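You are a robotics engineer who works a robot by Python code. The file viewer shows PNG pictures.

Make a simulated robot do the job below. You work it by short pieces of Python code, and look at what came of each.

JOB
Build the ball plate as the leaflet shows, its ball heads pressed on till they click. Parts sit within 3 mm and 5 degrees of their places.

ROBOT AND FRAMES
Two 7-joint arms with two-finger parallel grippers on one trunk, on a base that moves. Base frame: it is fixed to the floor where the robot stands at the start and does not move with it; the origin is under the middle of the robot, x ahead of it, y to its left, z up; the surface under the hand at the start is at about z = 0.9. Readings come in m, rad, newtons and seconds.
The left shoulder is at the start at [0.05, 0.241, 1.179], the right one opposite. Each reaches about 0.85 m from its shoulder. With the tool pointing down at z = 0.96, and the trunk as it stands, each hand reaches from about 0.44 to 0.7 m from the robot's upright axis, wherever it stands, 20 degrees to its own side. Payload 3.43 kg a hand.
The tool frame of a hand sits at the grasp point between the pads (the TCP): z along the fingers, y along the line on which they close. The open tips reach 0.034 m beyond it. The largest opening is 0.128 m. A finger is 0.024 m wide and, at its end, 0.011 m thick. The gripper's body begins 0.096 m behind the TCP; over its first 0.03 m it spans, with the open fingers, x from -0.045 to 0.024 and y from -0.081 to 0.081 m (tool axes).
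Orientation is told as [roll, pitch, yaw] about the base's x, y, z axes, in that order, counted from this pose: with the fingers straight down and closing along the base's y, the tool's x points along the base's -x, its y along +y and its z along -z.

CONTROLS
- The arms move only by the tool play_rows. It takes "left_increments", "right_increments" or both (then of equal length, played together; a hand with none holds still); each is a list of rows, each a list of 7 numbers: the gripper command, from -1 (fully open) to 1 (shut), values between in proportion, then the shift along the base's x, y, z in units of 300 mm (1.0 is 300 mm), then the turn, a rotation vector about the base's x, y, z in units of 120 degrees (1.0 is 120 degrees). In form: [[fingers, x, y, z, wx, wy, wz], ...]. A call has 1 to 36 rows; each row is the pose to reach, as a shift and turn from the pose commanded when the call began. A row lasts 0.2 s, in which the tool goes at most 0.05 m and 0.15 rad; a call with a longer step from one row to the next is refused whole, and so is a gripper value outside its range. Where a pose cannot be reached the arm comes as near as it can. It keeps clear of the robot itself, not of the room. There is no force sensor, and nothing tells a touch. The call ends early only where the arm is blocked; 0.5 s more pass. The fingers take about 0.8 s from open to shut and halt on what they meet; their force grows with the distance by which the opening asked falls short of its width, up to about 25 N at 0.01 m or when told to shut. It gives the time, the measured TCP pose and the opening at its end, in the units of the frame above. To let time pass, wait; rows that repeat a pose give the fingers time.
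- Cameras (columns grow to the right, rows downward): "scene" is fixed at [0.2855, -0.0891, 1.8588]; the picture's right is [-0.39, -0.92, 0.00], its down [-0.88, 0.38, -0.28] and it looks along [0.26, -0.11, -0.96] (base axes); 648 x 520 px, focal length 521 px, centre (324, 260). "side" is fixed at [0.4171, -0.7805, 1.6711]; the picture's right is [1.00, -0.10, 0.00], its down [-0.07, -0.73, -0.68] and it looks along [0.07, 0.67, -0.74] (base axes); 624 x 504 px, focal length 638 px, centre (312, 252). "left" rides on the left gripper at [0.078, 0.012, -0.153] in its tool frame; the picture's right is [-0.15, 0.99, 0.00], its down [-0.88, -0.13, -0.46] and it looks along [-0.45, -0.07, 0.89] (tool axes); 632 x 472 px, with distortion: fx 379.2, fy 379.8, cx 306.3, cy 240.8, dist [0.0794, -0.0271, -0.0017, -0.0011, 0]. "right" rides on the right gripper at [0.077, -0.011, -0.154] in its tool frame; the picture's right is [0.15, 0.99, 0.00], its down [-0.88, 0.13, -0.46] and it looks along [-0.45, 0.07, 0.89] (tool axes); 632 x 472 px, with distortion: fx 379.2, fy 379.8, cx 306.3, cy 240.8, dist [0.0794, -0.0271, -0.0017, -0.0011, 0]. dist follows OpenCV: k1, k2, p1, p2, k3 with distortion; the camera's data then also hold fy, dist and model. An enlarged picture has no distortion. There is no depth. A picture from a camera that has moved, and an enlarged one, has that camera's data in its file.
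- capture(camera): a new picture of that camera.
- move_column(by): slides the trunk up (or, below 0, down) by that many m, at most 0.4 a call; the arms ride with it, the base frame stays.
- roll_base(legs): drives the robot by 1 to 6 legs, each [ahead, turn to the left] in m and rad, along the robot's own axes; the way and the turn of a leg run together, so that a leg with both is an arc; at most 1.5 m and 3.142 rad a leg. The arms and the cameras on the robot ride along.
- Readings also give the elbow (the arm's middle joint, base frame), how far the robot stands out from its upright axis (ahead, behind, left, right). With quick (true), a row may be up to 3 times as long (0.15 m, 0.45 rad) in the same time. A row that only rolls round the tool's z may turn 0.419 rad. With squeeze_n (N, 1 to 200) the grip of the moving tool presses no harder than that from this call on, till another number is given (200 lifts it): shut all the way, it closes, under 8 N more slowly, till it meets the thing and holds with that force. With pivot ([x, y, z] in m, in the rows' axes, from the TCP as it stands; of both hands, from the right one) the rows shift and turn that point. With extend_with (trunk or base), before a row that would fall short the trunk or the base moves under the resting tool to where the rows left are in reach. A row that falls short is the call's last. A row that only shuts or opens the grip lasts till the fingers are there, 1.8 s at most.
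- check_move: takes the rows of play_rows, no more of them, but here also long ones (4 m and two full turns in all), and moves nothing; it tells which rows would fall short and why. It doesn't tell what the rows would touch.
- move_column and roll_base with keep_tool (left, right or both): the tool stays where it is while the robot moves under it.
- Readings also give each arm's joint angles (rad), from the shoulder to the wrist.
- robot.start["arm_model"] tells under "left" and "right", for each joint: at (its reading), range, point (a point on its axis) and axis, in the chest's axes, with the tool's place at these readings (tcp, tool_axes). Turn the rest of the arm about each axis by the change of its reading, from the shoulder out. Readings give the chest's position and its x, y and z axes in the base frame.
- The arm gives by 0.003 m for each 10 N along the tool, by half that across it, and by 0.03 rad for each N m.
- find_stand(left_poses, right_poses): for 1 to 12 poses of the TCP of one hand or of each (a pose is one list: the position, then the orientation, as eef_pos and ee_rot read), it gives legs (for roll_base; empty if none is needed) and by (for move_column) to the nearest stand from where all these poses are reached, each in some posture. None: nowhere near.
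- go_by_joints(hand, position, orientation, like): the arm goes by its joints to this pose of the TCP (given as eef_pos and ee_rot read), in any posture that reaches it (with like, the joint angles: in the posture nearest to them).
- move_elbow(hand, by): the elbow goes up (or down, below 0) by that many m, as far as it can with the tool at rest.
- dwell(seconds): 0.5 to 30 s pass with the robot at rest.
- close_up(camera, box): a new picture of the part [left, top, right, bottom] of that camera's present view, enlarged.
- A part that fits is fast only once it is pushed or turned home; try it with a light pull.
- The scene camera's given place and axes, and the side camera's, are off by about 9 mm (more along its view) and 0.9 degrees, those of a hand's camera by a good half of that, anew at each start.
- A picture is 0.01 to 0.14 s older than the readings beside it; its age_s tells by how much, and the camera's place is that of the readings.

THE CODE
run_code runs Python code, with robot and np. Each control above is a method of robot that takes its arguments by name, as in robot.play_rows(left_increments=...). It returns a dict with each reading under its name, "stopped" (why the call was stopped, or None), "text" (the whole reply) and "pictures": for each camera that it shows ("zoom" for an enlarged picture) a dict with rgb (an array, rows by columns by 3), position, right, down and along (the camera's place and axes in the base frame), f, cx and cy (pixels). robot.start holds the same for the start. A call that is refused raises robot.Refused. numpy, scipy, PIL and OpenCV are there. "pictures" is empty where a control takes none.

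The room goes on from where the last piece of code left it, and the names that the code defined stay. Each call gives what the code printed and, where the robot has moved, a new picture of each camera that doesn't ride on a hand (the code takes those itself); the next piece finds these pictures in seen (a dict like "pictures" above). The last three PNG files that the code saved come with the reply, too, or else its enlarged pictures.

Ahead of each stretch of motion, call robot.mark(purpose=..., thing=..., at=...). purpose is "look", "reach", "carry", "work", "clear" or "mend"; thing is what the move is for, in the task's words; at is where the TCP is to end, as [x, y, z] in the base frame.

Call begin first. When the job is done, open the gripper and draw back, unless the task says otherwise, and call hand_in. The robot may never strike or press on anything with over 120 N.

Request:
begin()

```text
The code runs in /workdir/runs/start0.
clock: 0.0
left_eef_pos: [0.37, -0.0412, 1.1866]
left_ee_rot: [0.001, -0.002, 0.002]
left_opening: 0.128
left_joint angles: [2.192, 0.077, -1.532, 1.405, -0.969, 1.74, -1.747]
left_elbow: [0.3033, 0.2461, 1.3611]
right_eef_pos: [0.3517, -0.3661, 1.2123]
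right_ee_rot: [0.002, -0.001, 0.001]
right_opening: 0.1281
right_joint angles: [-0.14, 2.175, 0.609, 1.744, -0.883, 1.824, -2.644]
right_elbow: [0.0932, -0.4884, 1.3598]
trunk travel left (down, up): [-0.35, 0.051]
robot x, y, heading: [-0.0017, 0.0003, 0.001]
stands out: [0.415, 0.28, 0.301, 0.563]
chest position: [-0.0007, 0.0009, 1.1786]
chest axes: [[1.0, 0.0, 0.0], [0.0, 1.0, 0.0], [0.0, 0.0, 1.0]]
at 0 s; pictures: scene, side
```

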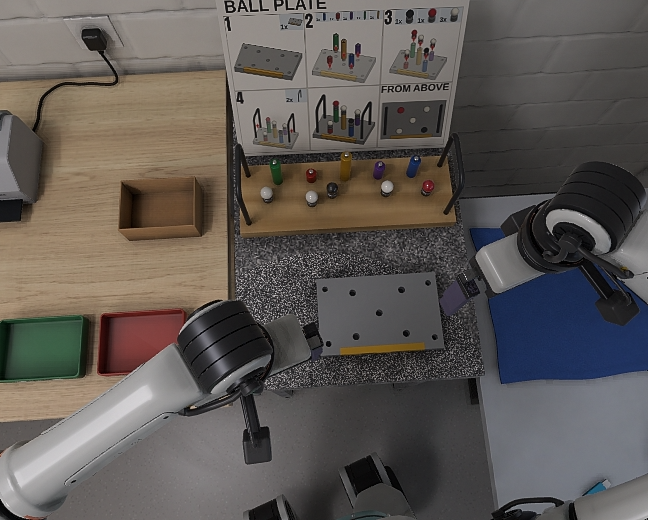

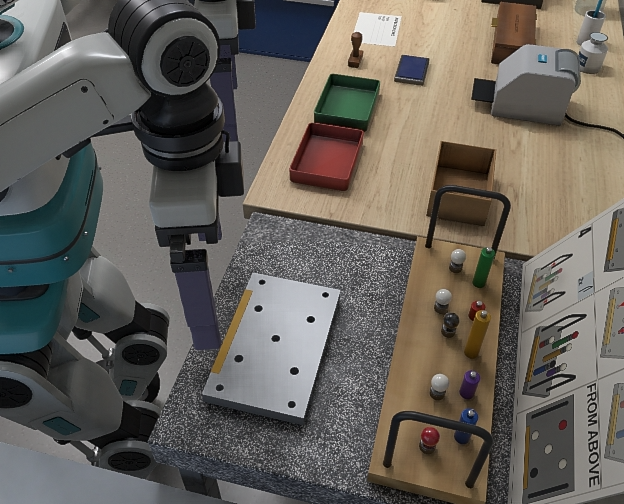

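```python
from PIL import Image
import cv2
def save(p,name):
    Image.fromarray(p['rgb']).save(name)
def zoom(cam,box,name):
    r=robot.close_up(camera=cam,box=box)
    p=r['pictures']['zoom']; save(p,name); return p
z1=zoom('scene',[215,0,345,100],'z1.png')
z2=zoom('scene',[340,0,470,100],'z2.png')
z3=zoom('scene',[225,70,355,170],'z3.png')
print({k:v for k,v in z1.items() if k!='rgb'}, z1['rgb'].shape)
print(robot.start.keys())
print(robot.start['arm_model'])
```

```text
{'position': array([ 0.2855, -0.0891,  1.8588]), 'right': array([-0.3912, -0.9203,  0.    ]), 'down': array([-0.8829,  0.3753, -0.2822]), 'along': array([ 0.2597, -0.1104, -0.9594]), 'f': 2597.7, 'cx': 543.3, 'cy': 1296.0, 'age_s': 0.044} (520, 648, 3)
dict_keys(['stopped', 'text', 'clock', 'left_eef_pos', 'left_ee_rot', 'left_opening', 'left_joint angles', 'left_elbow', 'right_eef_pos', 'right_ee_rot', 'right_opening', 'right_joint angles', 'right_elbow', 'trunk travel left (down, up)', 'robot x, y, heading', 'stands out', 'chest position', 'chest axes', 'pictures', 'arm_model'])
{'left': {'at': [2.19161, 0.0761, -1.53275, 1.40429, -0.96813, 1.74097, -1.74707], 'range': [[-1.15192, 2.96706], [-0.40143, 2.56563], [-2.56563, 2.56563], [0.03491, 2.51327], [-2.86234, 2.86234], [-2.00713, 2.00713], [-3.00197, 3.00197]], 'point': [[0.05, 0.1768, 0.0], [0.05, 0.2412, 0.0], [0.1254, 0.2482, 0.0539], [0.3022, 0.2448, 0.1813], [0.3347, 0.1565, 0.2088], [0.3701, -0.0414, 0.2435], [0.3702, -0.0415, 0.1885]], 'axis': [[0.0, -1.0, 0.0], [-0.5817, 0.0, 0.8134], [-0.8111, -0.076, -0.58], [0.5836, -0.0379, -0.8112], [-0.1735, 0.97, -0.1702], [0.9843, 0.1763, 0.0012], [-0.0014, 0.0007, 1.0]], 'slides': [False, False, False, False, False, False, False], 'tcp': [0.3705, -0.0416, 0.0075], 'tool_axes': [[-1.0, -0.0009,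 -0.0013], [-0.0009, 1.0, -0.0007], [0.0014, -0.0007, -1.0]]}, 'right': {'at': [-0.14015, 2.17398, 0.60912, 1.74411, -0.88279, 1.82317, -2.64452], 'range': [[-1.15192, 2.96706], [-0.40143, 2.56563], [-2.56563, 2.56563], [0.03491, 2.51327], [-2.86234, 2.86234], [-2.00713, 2.00713], [-3.00197, 3.00197]], 'point': [[0.05, -0.1767, 0.0], [0.05, -0.2411, 0.0], [0.0574, -0.3177, 0.0522], [0.0921, -0.49, 0.1812], [0.1784, -0.4608, 0.2174], [0.352, -0.3666, 0.2684], [0.352, -0.3665, 0.2134]], 'axis': [[0.0, -1.0, 0.0], [-0.9902, 0.0, 0.1396], [0.0792, -0.8236, 0.5617], [-0.4722, 0.4652, 0.7487], [0.8511, 0.4616, 0.2499], [-0.477, 0.8789, 0.0013], [-0.0005, 0.0012, -1.0]], 'slides': [False, False, False, False, False, False, False], 'tcp': [0.3519, -0.3663, 0.0324], 'tool_axes': [[-1.0, -0.0001, 0.0005], [-0.0001, 1.0, 0.0012], [-0.0005, 0.0012, -1.0]]}}
at 0 s; pictures: z1.png, z2.png, z3.png
```

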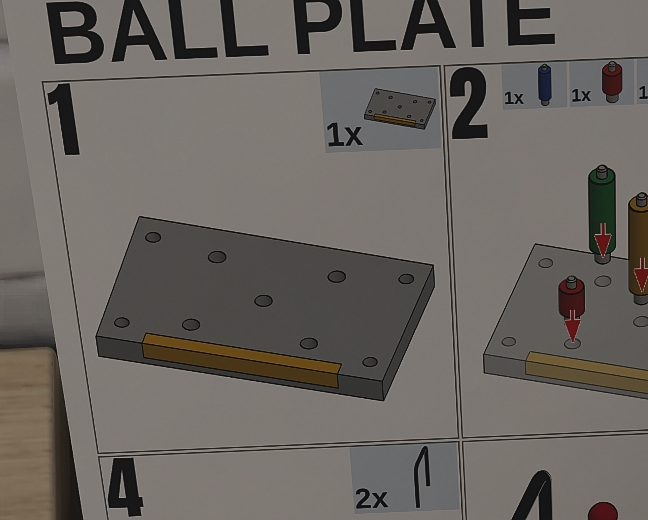

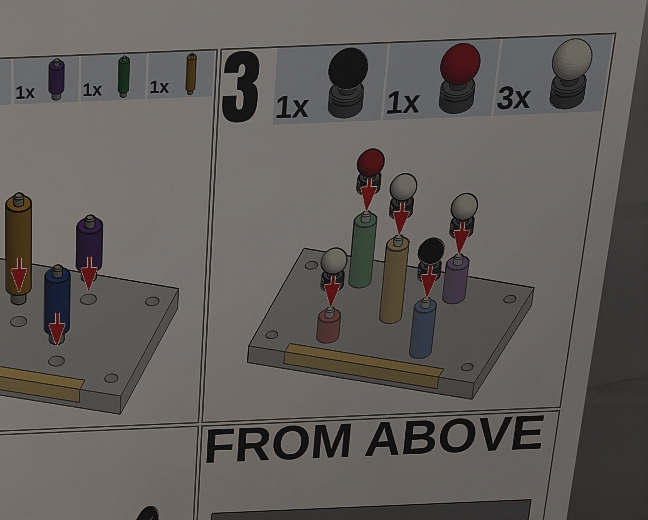

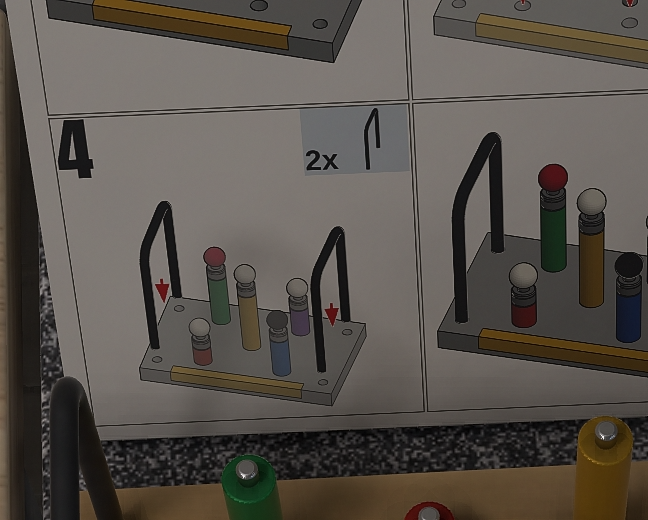

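```python
z1=zoom('scene',[295,5,395,85],'z1.png')
z2=zoom('scene',[305,75,455,160],'z2.png')
z3=zoom('scene',[305,260,455,370],'z3.png')
```

```text
at 0 s; pictures: z1.png, z2.png, z3.png
```

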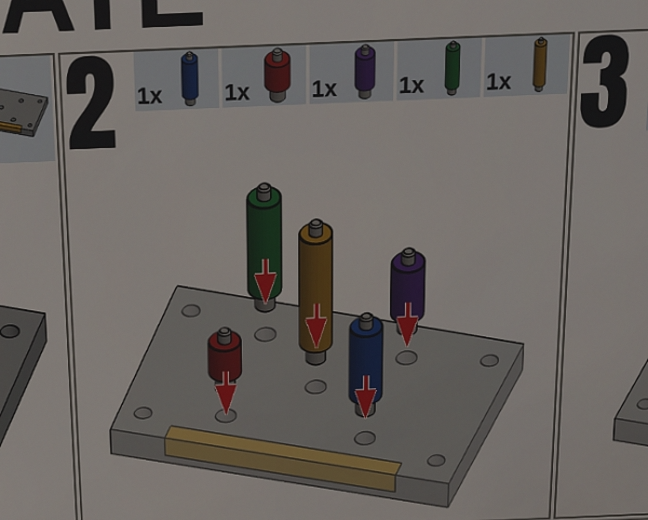

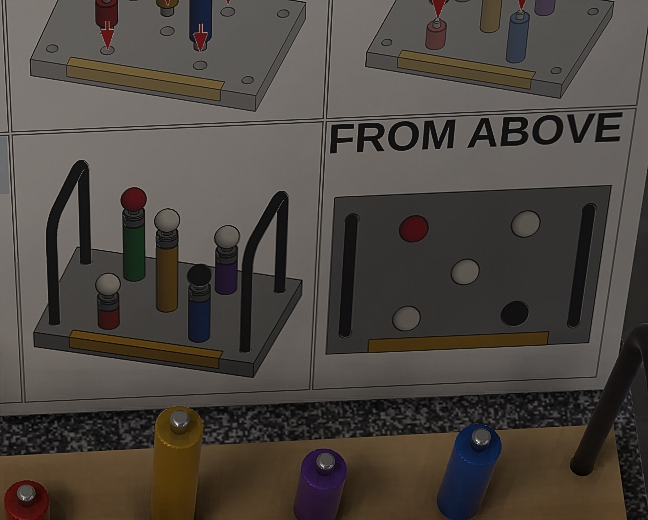

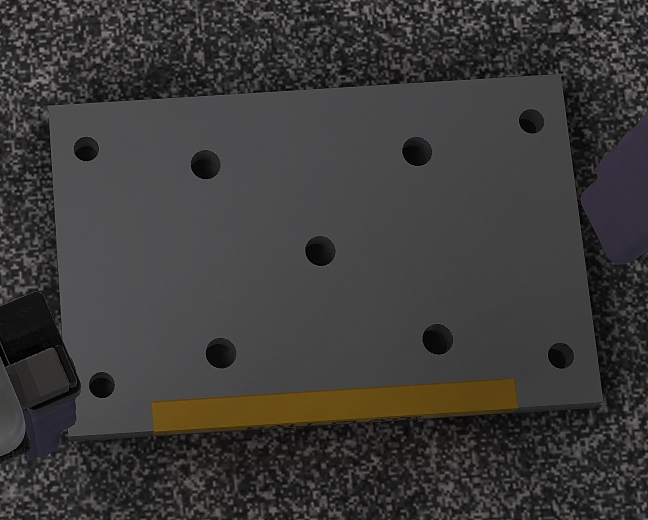

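```python
z1=zoom('scene',[230,135,360,240],'z1.png')
z2=zoom('scene',[345,125,475,235],'z2.png')
z3=zoom('side',[410,230,520,370],'z3.png')
```

```text
at 0 s; pictures: z1.png, z2.png, z3.png
```

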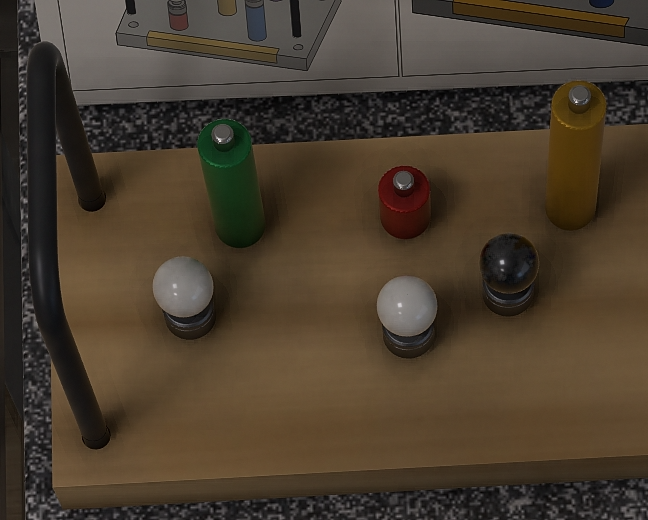

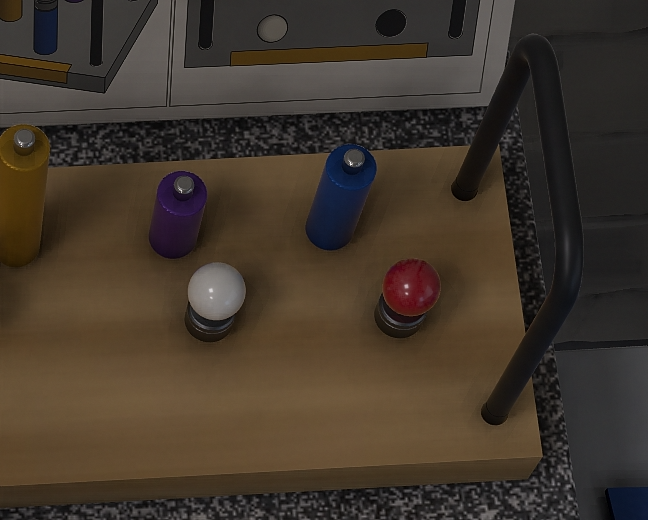

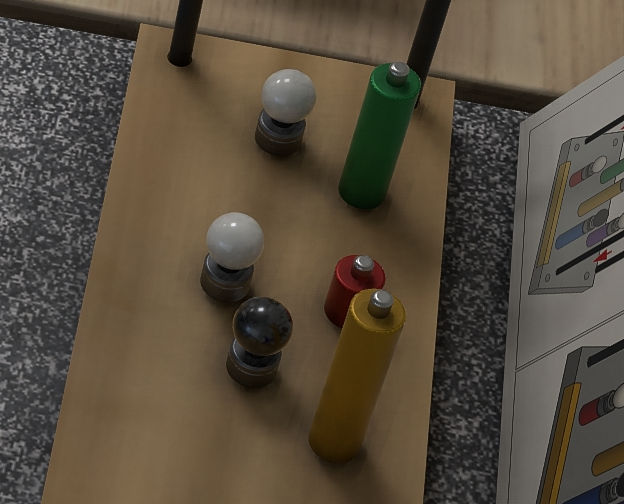

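```python
z1=zoom('side',[370,360,520,500],'z1.png')
z2=zoom('side',[190,265,360,425],'z2.png')
z3=zoom('side',[405,175,530,295],'z3.png')
```

```text
at 0 s; pictures: z1.png, z2.png, z3.png
```

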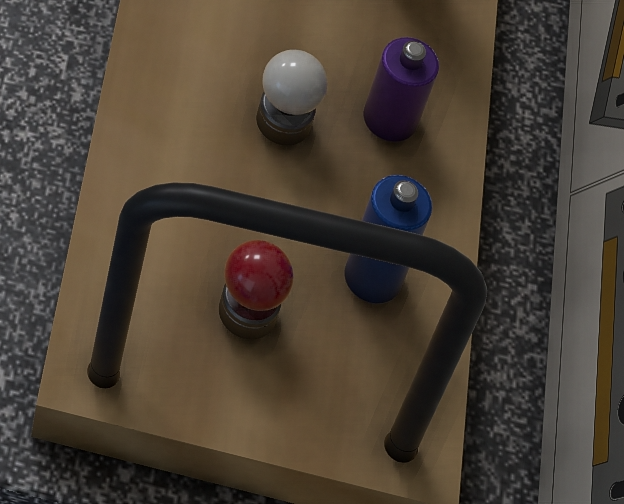

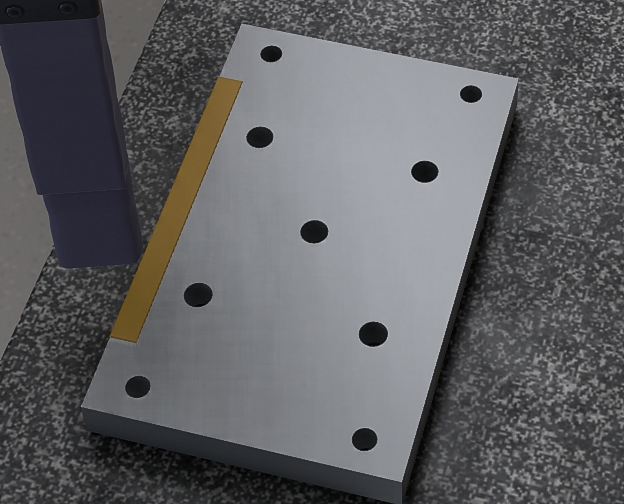

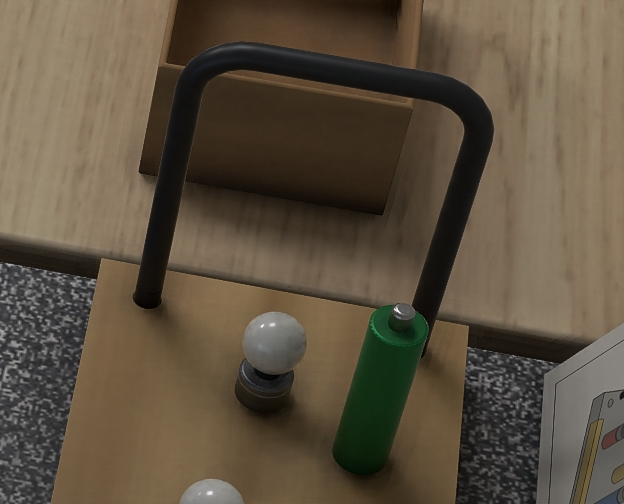

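```python
L0=robot.capture(camera='left'); R0=robot.capture(camera='right')
pl=L0['pictures']['left']; pr=R0['pictures']['right']
save(pl,'l.png'); save(pr,'r.png')
print({k:v for k,v in pl.items() if k!='rgb'})
print({k:v for k,v in pr.items() if k!='rgb'})
print({k:v for k,v in L0.items() if k!='pictures'})
for c in ('scene','side'): print({k:v for k,v in robot.start['pictures'][c].items() if k!='rgb'})
```

```text
{'position': array([ 0.2919, -0.0294,  1.3399]), 'right': array([ 1.447e-01,  9.895e-01, -4.000e-04]), 'down': array([ 0.8812, -0.1287,  0.4548]), 'along': array([ 0.45  , -0.0661, -0.8906]), 'f': 379.2, 'cx': 306.3, 'cy': 240.8, 'fy': 379.8, 'dist': array([ 0.0794, -0.0271, -0.0017, -0.0011,  0.    ]), 'model': 'radial', 'age_s': 0.048}
{'position': array([ 0.274 , -0.3788,  1.3664]), 'right': array([-1.458e-01,  9.893e-01,  3.000e-04]), 'down': array([0.8805, 0.1296, 0.456 ]), 'along': array([ 0.4511,  0.0667, -0.8899]), 'f': 379.2, 'cx': 306.3, 'cy': 240.8, 'fy': 379.8, 'dist': array([ 0.0794, -0.0271, -0.0017, -0.0011,  0.    ]), 'model': 'radial', 'age_s': 0.038}
{'stopped': None, 'text': 'taken', 'taken': ''}
{'position': array([ 0.2855, -0.0891,  1.8588]), 'right': array([-0.3912, -0.9203,  0.    ]), 'down': array([-0.8829,  0.3753, -0.2822]), 'along': array([ 0.2597, -0.1104, -0.9594]), 'f': 521.2, 'cx': 324.0, 'cy': 260.0, 'age_s': 0.044}
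{'position': array([ 0.4171, -0.7805,  1.6711]), 'right': array([ 0.9953, -0.0968,  0.    ]), 'down': array([-0.0713, -0.7336, -0.6759]), 'along': array([ 0.0654,  0.6727, -0.737 ]), 'f': 638.2, 'cx': 312.0, 'cy': 252.0, 'age_s': 0.027}
at 0 s; pictures: l.png, r.png
```

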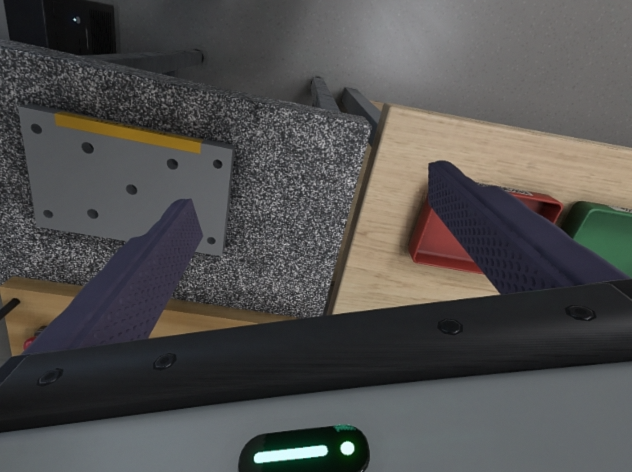

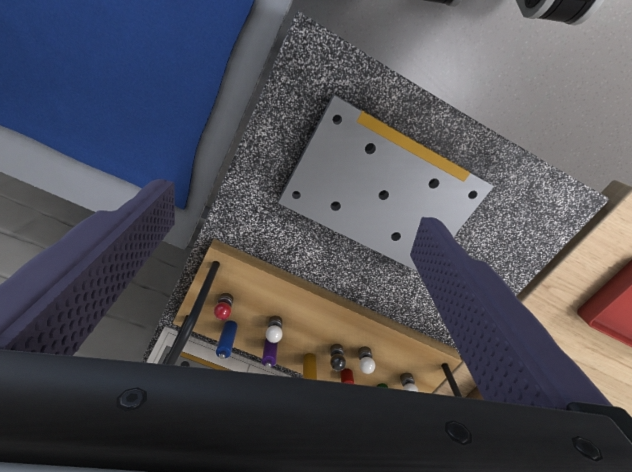

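```python
from scipy.spatial.transform import Rotation as Rot
from scipy.optimize import least_squares
np.set_printoptions(precision=4,suppress=True,linewidth=160)
def ray(p,u,v):
    if 'dist' in p and p.get('dist') is not None:
        K=np.array([[p['f'],0,p['cx']],[0,p['fy'],p['cy']],[0,0,1]])
        x,y=cv2.undistortPoints(np.array([[[u,v]]],float),K,np.array(p['dist']))[0,0]
    else:
        x=(u-p['cx'])/p['f']; y=(v-p['cy'])/p.get('fy',p['f'])
    d=p['along']+x*p['right']+y*p['down']
    return d/np.linalg.norm(d)
def nrm(p,u,v):
    return ((u-p['cx'])/p['f'],(v-p['cy'])/p.get('fy',p['f']))
def proj(p,X):
    d=np.array(X)-p['position']
    z=d@p['along']
    return np.array([p['cx']+p['f']*(d@p['right'])/z,p['cy']+p.get('fy',p['f'])*(d@p['down'])/z])
def onz(p,u,v,z):
    d=ray(p,u,v); return p['position']+d*(z-p['position'][2])/d[2]
def tri(obs):
    A=np.zeros((3,3));b=np.zeros(3)
    for p,u,v in obs:
        d=ray(p,u,v);M=np.eye(3)-np.outer(d,d);A+=M;b+=M@p['position']
    X=np.linalg.solve(A,b)
    return X,[np.linalg.norm(np.cross(X-p['position'],ray(p,u,v))) for p,u,v in obs]
Z={}
Z['sc_plate']=zoom('scene',[305,260,455,370],'a.png')
Z['si_plate']=zoom('side',[190,265,360,425],'a.png')
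Z['l_plate']=zoom('left',[10,90,250,270],'z1.png')
Z['r_plate']=zoom('right',[265,85,505,275],'z2.png')
Z['r_rack']=zoom('right',[170,240,480,410],'z3.png')
for k in Z: print(k,{a:b for a,b in Z[k].items() if a!='rgb'},Z[k]['rgb'].shape)
```

```text
sc_plate {'position': array([ 0.2855, -0.0891,  1.8588]), 'right': array([-0.3912, -0.9203,  0.    ]), 'down': array([-0.8829,  0.3753, -0.2822]), 'along': array([ 0.2597, -0.1104, -0.9594]), 'f': 2251.4, 'cx': 82.1, 'cy': 22.4, 'age_s': 0.044} (520, 648, 3)
si_plate {'position': array([ 0.4171, -0.7805,  1.6711]), 'right': array([ 0.9953, -0.0968,  0.    ]), 'down': array([-0.0713, -0.7336, -0.6759]), 'along': array([ 0.0654,  0.6727, -0.737 ]), 'f': 2010.4, 'cx': 428.6, 'cy': -40.9, 'age_s': 0.027} (504, 624, 3)
l_plate {'position': array([ 0.2919, -0.0294,  1.3399]), 'right': array([ 0.1447,  0.9895, -0.0004]), 'down': array([ 0.8812, -0.1287,  0.4548]), 'along': array([ 0.45  , -0.0661, -0.8906]), 'f': 1010.2, 'cx': 769.6, 'cy': 394.8, 'age_s': 0.048} (472, 632, 3)
r_plate {'position': array([ 0.274 , -0.3788,  1.3664]), 'right': array([-0.1458,  0.9893,  0.0003]), 'down': array([0.8805, 0.1296, 0.456 ]), 'along': array([ 0.4511,  0.0667, -0.8899]), 'f': 956.3, 'cx': 121.8, 'cy': 386.3, 'age_s': 0.038} (472, 632, 3)
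r_rack {'position': array([ 0.274 , -0.3788,  1.3664]), 'right': array([-0.1458,  0.9893,  0.0003]), 'down': array([0.8805, 0.1296, 0.456 ]), 'along': array([ 0.4511,  0.0667, -0.8899]), 'f': 782.8, 'cx': 278.2, 'cy': 64.7, 'age_s': 0.038} (472, 632, 3)
at 0 s; pictures: z1.png, z2.png, z3.png
```

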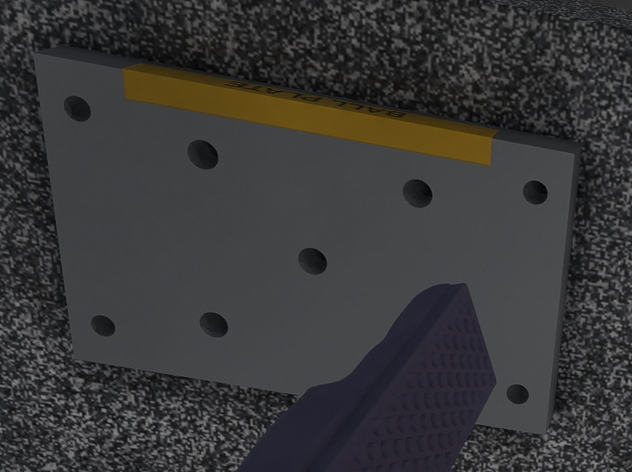

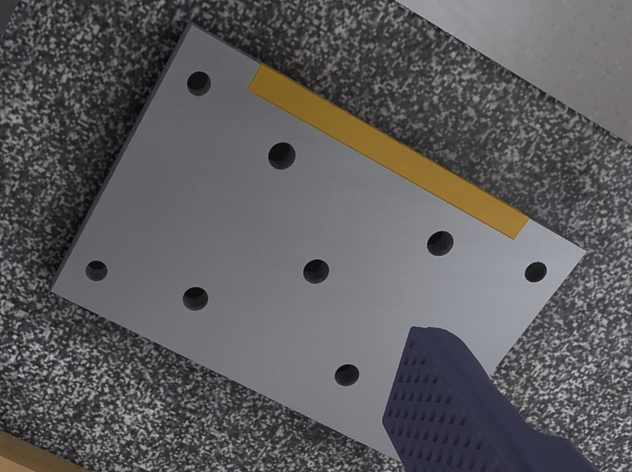

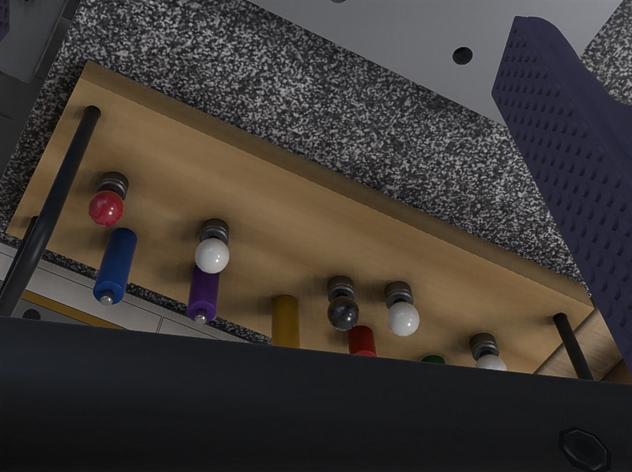

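```python
from scipy.ndimage import map_coordinates, gaussian_filter
def fit_hole(p,u,v,r,dbg=False):
    g=gaussian_filter(p['rgb'].astype(float).mean(2),0.6)
    c=np.array([u,v],float)
    for it in range(3):
        pts=[]
        for a in np.linspace(0,2*np.pi,72,endpoint=False):
            rs=np.arange(0.4*r,1.7*r,0.1)
            xs=c[0]+rs*np.cos(a); ys=c[1]+rs*np.sin(a)
            pr=map_coordinates(g,[ys-0.5,xs-0.5],order=1)
            gr=np.gradient(gaussian_filter(pr,3))
            i=np.argmax(gr)
            pts.append((xs[i],ys[i]))
        pts=np.array(pts,np.float32)
        keep=np.ones(len(pts),bool)
        for k in range(4):
            e=cv2.fitEllipse(pts[keep]); (ex,ey),(A,B),an=e
            t=np.radians(an); R2=np.array([[np.cos(t),np.sin(t)],[-np.sin(t),np.cos(t)]])
            q=(pts-[ex,ey])@R2.T; res=(np.hypot(q[:,0]/(A/2),q[:,1]/(B/2))-1)*r
            keep=np.abs(res)<max(0.35,2*np.median(np.abs(res)))
        c=np.array([ex,ey])
    return c,(A,B),np.std(res[keep])
H0={'sc_plate':dict(cFL=(86,149),cFR=(531,121),cNL=(102,385),cNR=(561,355),hFL=(205,164),hFR=(417,151),hC=(320,251),hNL=(221,353),hNR=(438,339)),
'si_plate':dict(cFL=(471,94),cFR=(364,439),cNL=(271,54),cNR=(137,386),hFL=(425,171),hFR=(373,334),hC=(314,231),hNL=(260,137),hNR=(198,294)),
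'l_plate':dict(cFL=(517,394),cFR=(103,326),cNL=(535,192),cNR=(77,108),hFR=(214,324),hC=(312,261),hNL=(417,193),hNR=(203,154)),
'r_plate':dict(cFR=(96,271),cNL=(535,272),cNR=(199,83),hFL=(347,375),hFR=(195,298),hC=(316,271),hNL=(440,243),hNR=(282,156))}
HO={}
for k in H0:
    HO[k]={}
    for n,(u,v) in H0[k].items():
        c,ab,s=fit_hole(Z[k],u,v,13 if n[0]=='h' else 11.5)
        HO[k][n]=c
        print(k,n,c,np.round(ab,1),round(float(s),2))
for n in H0['sc_plate']:
    print(n,*tri([(Z[k],*HO[k][n]) for k in HO if n in HO[k]]))
    print('   fixed',*tri([(Z[k],*HO[k][n]) for k in ('sc_plate','si_plate')]))
    if n in HO['l_plate'] and n in HO['r_plate']: print('   hands',*tri([(Z[k],*HO[k][n]) for k in ('l_plate','r_plate')]))
```

```text
sc_plate cFL [ 86.3506 148.998 ] [24.3 25.1] 0.12
sc_plate cFR [531.5831 121.3297] [23.8 25.4] 0.14
sc_plate cNL [101.8747 385.0661] [25.9 26.1] 0.13
sc_plate cNR [560.9673 355.6898] [25.  26.6] 0.14
sc_plate hFL [205.6871 164.6447] [29.  29.9] 0.14
sc_plate hFR [417.1737 151.4586] [28.6 30.2] 0.14
sc_plate hC [320.3494 250.9613] [29.5 30.6] 0.13
sc_plate hNL [221.0046 353.1042] [30.2 30.7] 0.13
sc_plate hNR [437.8195 339.2646] [29.7 31.2] 0.13
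si_plate cFL [471.0569  94.1611] [17.2 21.9] 0.16
si_plate cFR [364.6112 439.5645] [23.  25.3] 0.11
si_plate cNL [271.3244  53.9702] [16.3 21.7] 0.17
si_plate cNR [137.8028 386.9624] [21.6 25.4] 0.14
si_plate hFL [424.8354 171.7641] [21.8 26.9] 0.16
si_plate hFR [373.3465 334.177 ] [24.9 29. ] 0.13
si_plate hC [314.3358 231.7817] [22.9 27.8] 0.16
si_plate hNL [259.8994 137.375 ] [21.1 26.8] 0.16
si_plate hNR [198.137  295.0216] [24.  28.8] 0.12
l_plate cFL [517.6389 394.2062] [19.3 22.7] 0.16
l_plate cFR [103.0645 325.8399] [18.8 26. ] 0.14
l_plate cNL [535.3098 192.6507] [22.9 25.6] 0.13
l_plate cNR [ 77.3923 108.7847] [22.  30.2] 0.13
l_plate hFR [213.8675 324.8664] [22.9 30.1] 0.13
l_plate hC [312.5242 261.2852] [24.6 30.8] 0.12
l_plate hNL [417.5561 193.5965] [26.6 31.3] 0.12
l_plate hNR [202.925  154.7462] [26.1 33.7] 0.12
r_plate cFR [ 96.4659 270.9844] [20.4 21.6] 0.13
r_plate cNL [535.8395 272.1239] [18.8 23.4] 0.13
r_plate cNR [198.9959  83.8257] [23.6 24.6] 0.12
r_plate hFL [347.0167 375.2201] [21.4 24.8] 0.13
r_plate hFR [195.482  298.8687] [23.6 25.4] 0.13
r_plate hC [316.1964 271.6111] [23.7 26.5] 0.15
r_plate hNL [440.3173 243.5637] [23.6 27.6] 0.12
r_plate hNR [281.8996 156.0371] [26.2 28.3] 0.15
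cFL [ 0.492  -0.1785  0.9116] [np.float64(0.0032351277307614977), np.float64(0.004388544601563644), np.float64(0.001866425056883255)]
   fixed [ 0.4928 -0.1773  0.9102] [np.float64(0.0036831847591143677), np.float64(0.003683184759114308)]
cFR [ 0.4309 -0.3613  0.9146] [np.float64(0.006938861767149442), np.float64(0.001841070996455318), np.float64(0.004046684460015321), np.float64(0.01085431275281178)]
   fixed [ 0.4279 -0.3589  0.9129] [np.float64(0.0033696482778743974), np.float64(0.0033696482778744047)]
   hands [ 0.4374 -0.3664  0.9054] [np.float64(0.006370334715034302), np.float64(0.006370334715034497)]
cNL [ 0.3999 -0.1464  0.9142] [np.float64(0.007668193393055318), np.float64(0.0019598770806221006), np.float64(0.003791692562676594), np.float64(0.00983724801111056)]
   fixed [ 0.3973 -0.1432  0.911 ] [np.float64(0.004242762677168014), np.float64(0.004242762677168056)]
   hands [ 0.4035 -0.1481  0.9114] [np.float64(0.006566000348647188), np.float64(0.006566000348647217)]
cNR [ 0.336  -0.3274  0.9141] [np.float64(0.007487116322442879), np.float64(0.0025445106316939743), np.float64(0.0025216541296634166), np.float64(0.0098129999498504)]
   fixed [ 0.3326 -0.325   0.9137] [np.float64(0.003944769566286048), np.float64(0.003944769566286073)]
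   hands [ 0.3403 -0.3315  0.9061] [np.float64(0.005242932664804582), np.float64(0.005242932664804771)]
hFL [ 0.4692 -0.2258  0.9177] [np.float64(0.009003344514270518), np.float64(5.5281244788868213e-05), np.float64(0.00895614732441664)]
   fixed [ 0.4661 -0.2218  0.911 ] [np.float64(0.003651566877402904), np.float64(0.003651566877402827)]
hFR [ 0.4383 -0.3103  0.9143] [np.float64(0.007055053586658012), np.float64(0.0017157852461256004), np.float64(0.003982866439581441), np.float64(0.010809888390080635)]
   fixed [ 0.4354 -0.3078  0.9123] [np.float64(0.0035122898620877463), np.float64(0.00351228986208765)]
   hands [ 0.4443 -0.314   0.9066] [np.float64(0.0066207601291066644), np.float64(0.006620760129106496)]
hC [ 0.4155 -0.2538  0.9141] [np.float64(0.007299230419304118), np.float64(0.0018053840337376584), np.float64(0.0036168165405405972), np.float64(0.010417449649821619)]
   fixed [ 0.4126 -0.2512  0.912 ] [np.float64(0.0038016256238790546), np.float64(0.003801625623879133)]
   hands [ 0.4204 -0.2565  0.9081] [np.float64(0.006505554857952094), np.float64(0.0065055548579522615)]
hNL [ 0.3926 -0.1974  0.914 ] [np.float64(0.00754471437772235), np.float64(0.0019144412141895585), np.float64(0.003411439323327058), np.float64(0.0099470058468646)]
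   fixed [ 0.3898 -0.1946  0.9116] [np.float64(0.004103083783938707), np.float64(0.004103083783938788)]
   hands [ 0.3966 -0.1994  0.9098] [np.float64(0.006362206888574208), np.float64(0.00636220688857435)]
hNR [ 0.3624 -0.2831  0.914 ] [np.float64(0.007462574376640798), np.float64(0.002251210385136071), np.float64(0.0027883661878689366), np.float64(0.009916516694723302)]
   fixed [ 0.3591 -0.2806  0.9129] [np.float64(0.003971972884114383), np.float64(0.003971972884114326)]
   hands [ 0.3667 -0.2863  0.9074] [np.float64(0.005720999846935111), np.float64(0.0057209998469352165)]
at 0 s; pictures: none, as the robot has not moved
```

```python
def bright(p,g=1.6):
    return (255*np.clip((p['rgb']/255.)**(1/g),0,1)).astype(np.uint8)
def show(p,name,box=None,s=2,g=1.5,pts=None,lines=None,grid=True):
    im=bright(p,g)
    if box is None: box=[0,0,im.shape[1],im.shape[0]]
    x0,y0,x1,y1=[int(b) for b in box]
    x0=max(x0,0);y0=max(y0,0);x1=min(x1,im.shape[1]);y1=min(y1,im.shape[0])
    im=cv2.resize(im[y0:y1,x0:x1],None,fx=s,fy=s,interpolation=cv2.INTER_CUBIC)
    im=np.ascontiguousarray(im)
    if grid:
        st=50 if (x1-x0)>250 else (20 if (x1-x0)>100 else 10)
        for x in range((x0//st+1)*st,x1,st):
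            cv2.line(im,(int((x-x0)*s),0),(int((x-x0)*s),8),(255,255,0),1); cv2.putText(im,str(x),(int((x-x0)*s)-12,20),0,0.4,(255,255,0),1)
        for y in range((y0//st+1)*st,y1,st):
            cv2.line(im,(0,int((y-y0)*s)),(8,int((y-y0)*s)),(255,255,0),1); cv2.putText(im,str(y),(10,int((y-y0)*s)+4),0,0.4,(255,255,0),1)
    if pts is not None:
        for q in pts:
            c=(int(round(((q[0]-x0)*s-0.5)*16)),int(round(((q[1]-y0)*s-0.5)*16)))
            cv2.circle(im,c,16,(255,0,255),-1,cv2.LINE_AA,4)
    if lines is not None:
        for l in lines:
            l=np.array(l); q=np.round(((l-[x0,y0])*s-0.5)*16).astype(np.int32)
            cv2.polylines(im,[q],False,(0,255,255),1,cv2.LINE_AA,4)
    if name: Image.fromarray(im).save(name)
    return im
Z['sc_r1']=zoom('scene',[232,140,340,226],'a.png')
Z['sc_r2']=zoom('scene',[300,140,408,226],'a.png')
Z['sc_r3']=zoom('scene',[365,130,473,216],'a.png')
Z['si_r1']=zoom('side',[410,225,514,309],'a.png')
Z['si_r2']=zoom('side',[410,282,514,366],'a.png')
Z['si_r3']=zoom('side',[395,360,499,444],'a.png')
Z['si_r4']=zoom('side',[385,405,499,497],'a.png')
import os; os.remove('a.png')
show(Z['sc_r1'],'z1.png');show(Z['sc_r2'],'z2.png');show(Z['sc_r3'],'z3.png')
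```

```text
at 0 s; pictures: z1.png, z2.png, z3.png
```

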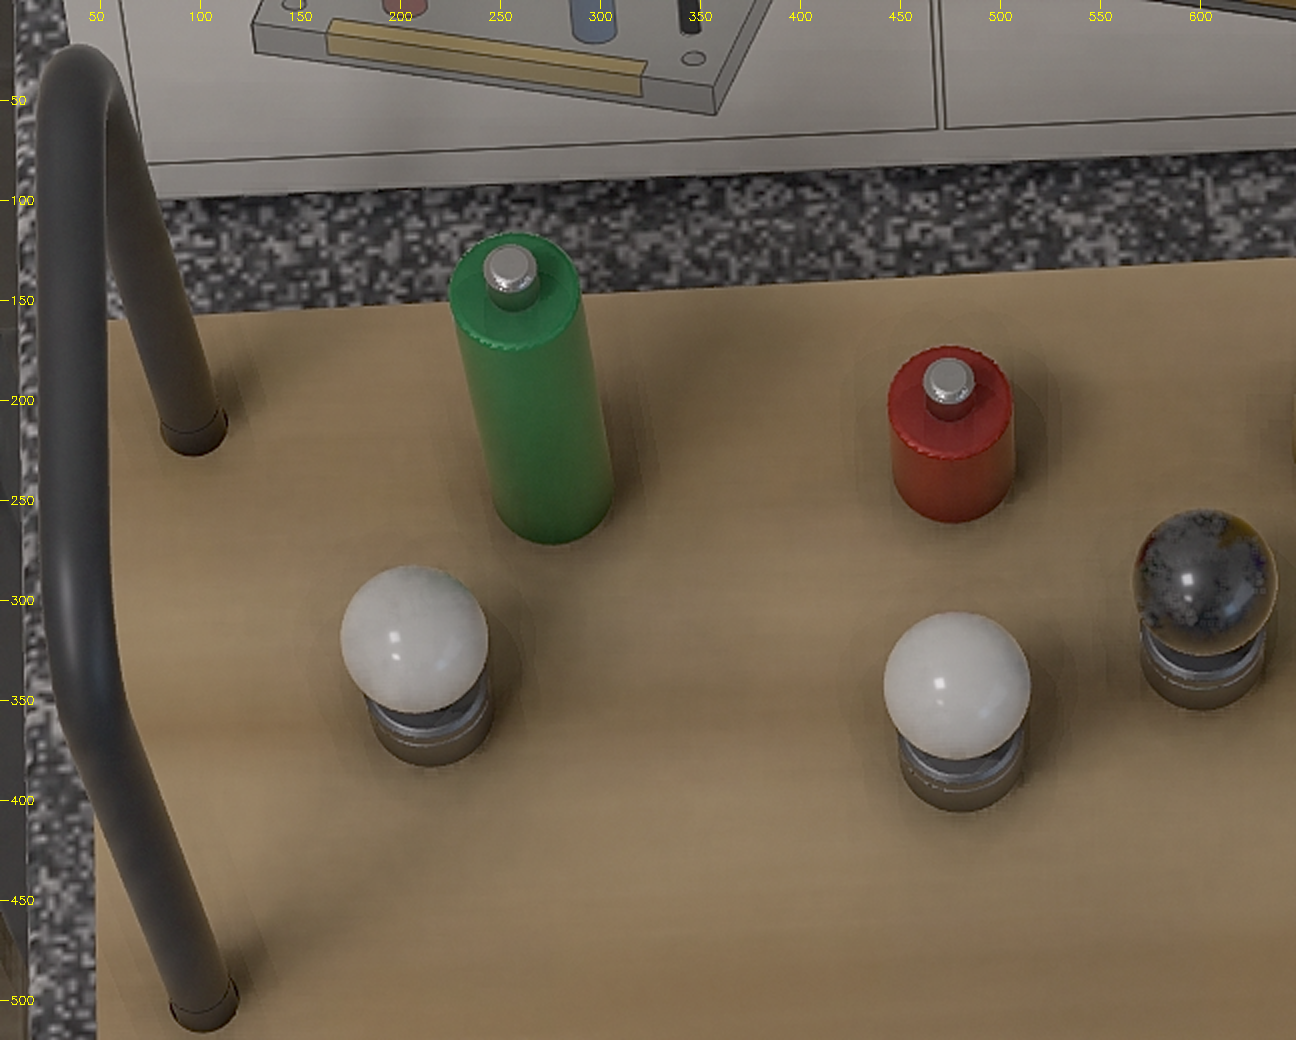

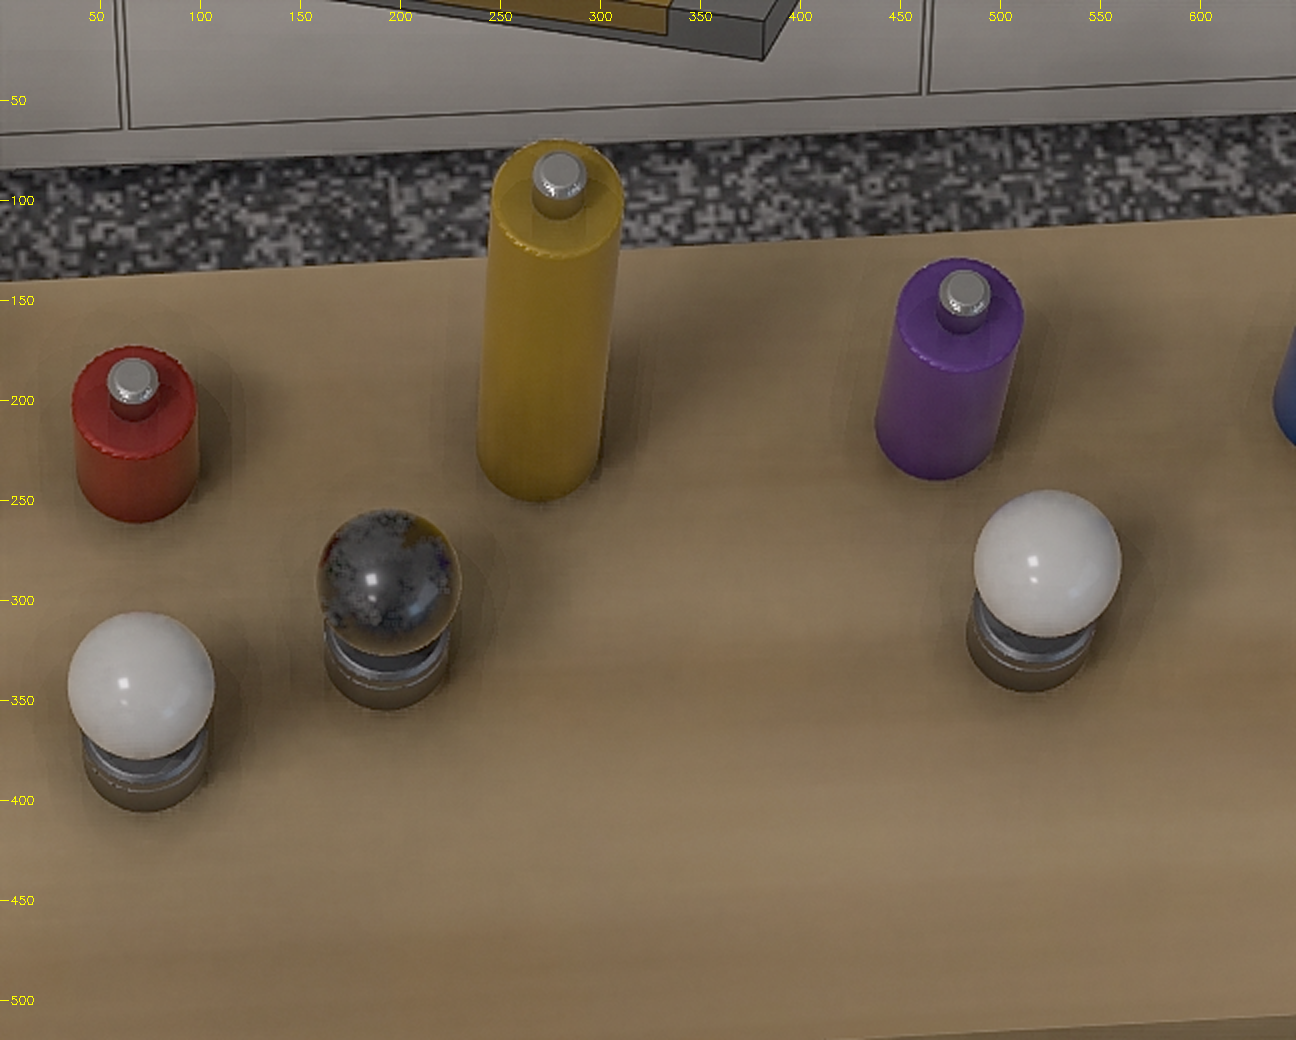

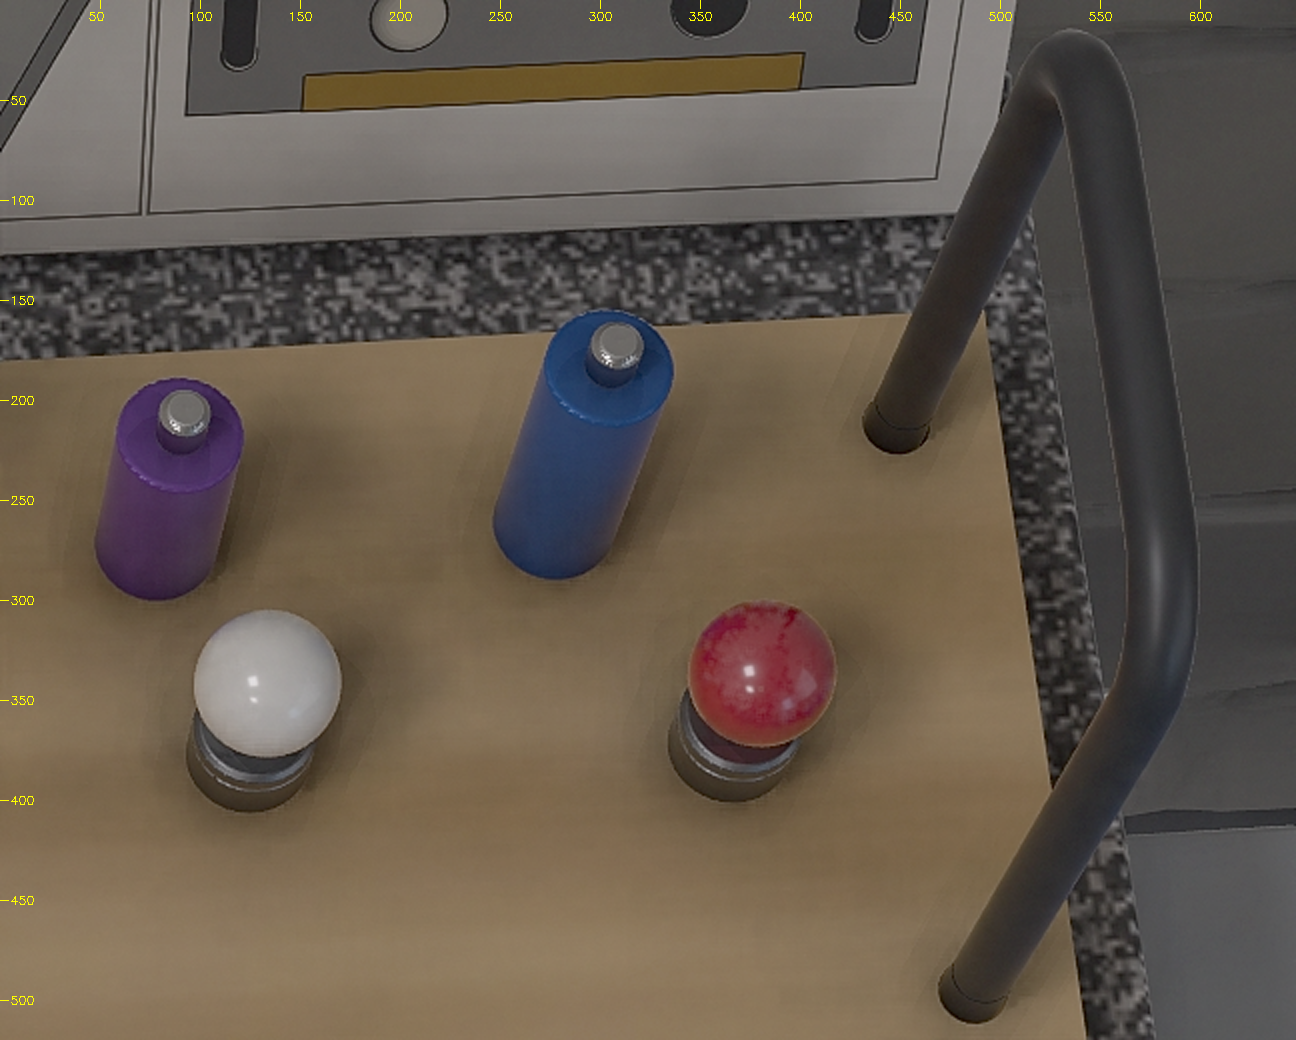

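```python
show(Z['si_r1'],'z1.png');show(Z['si_r2'],'z2.png');show(Z['si_r3'],'z3.png')
```

```text
at 0 s; pictures: z1.png, z2.png, z3.png
```

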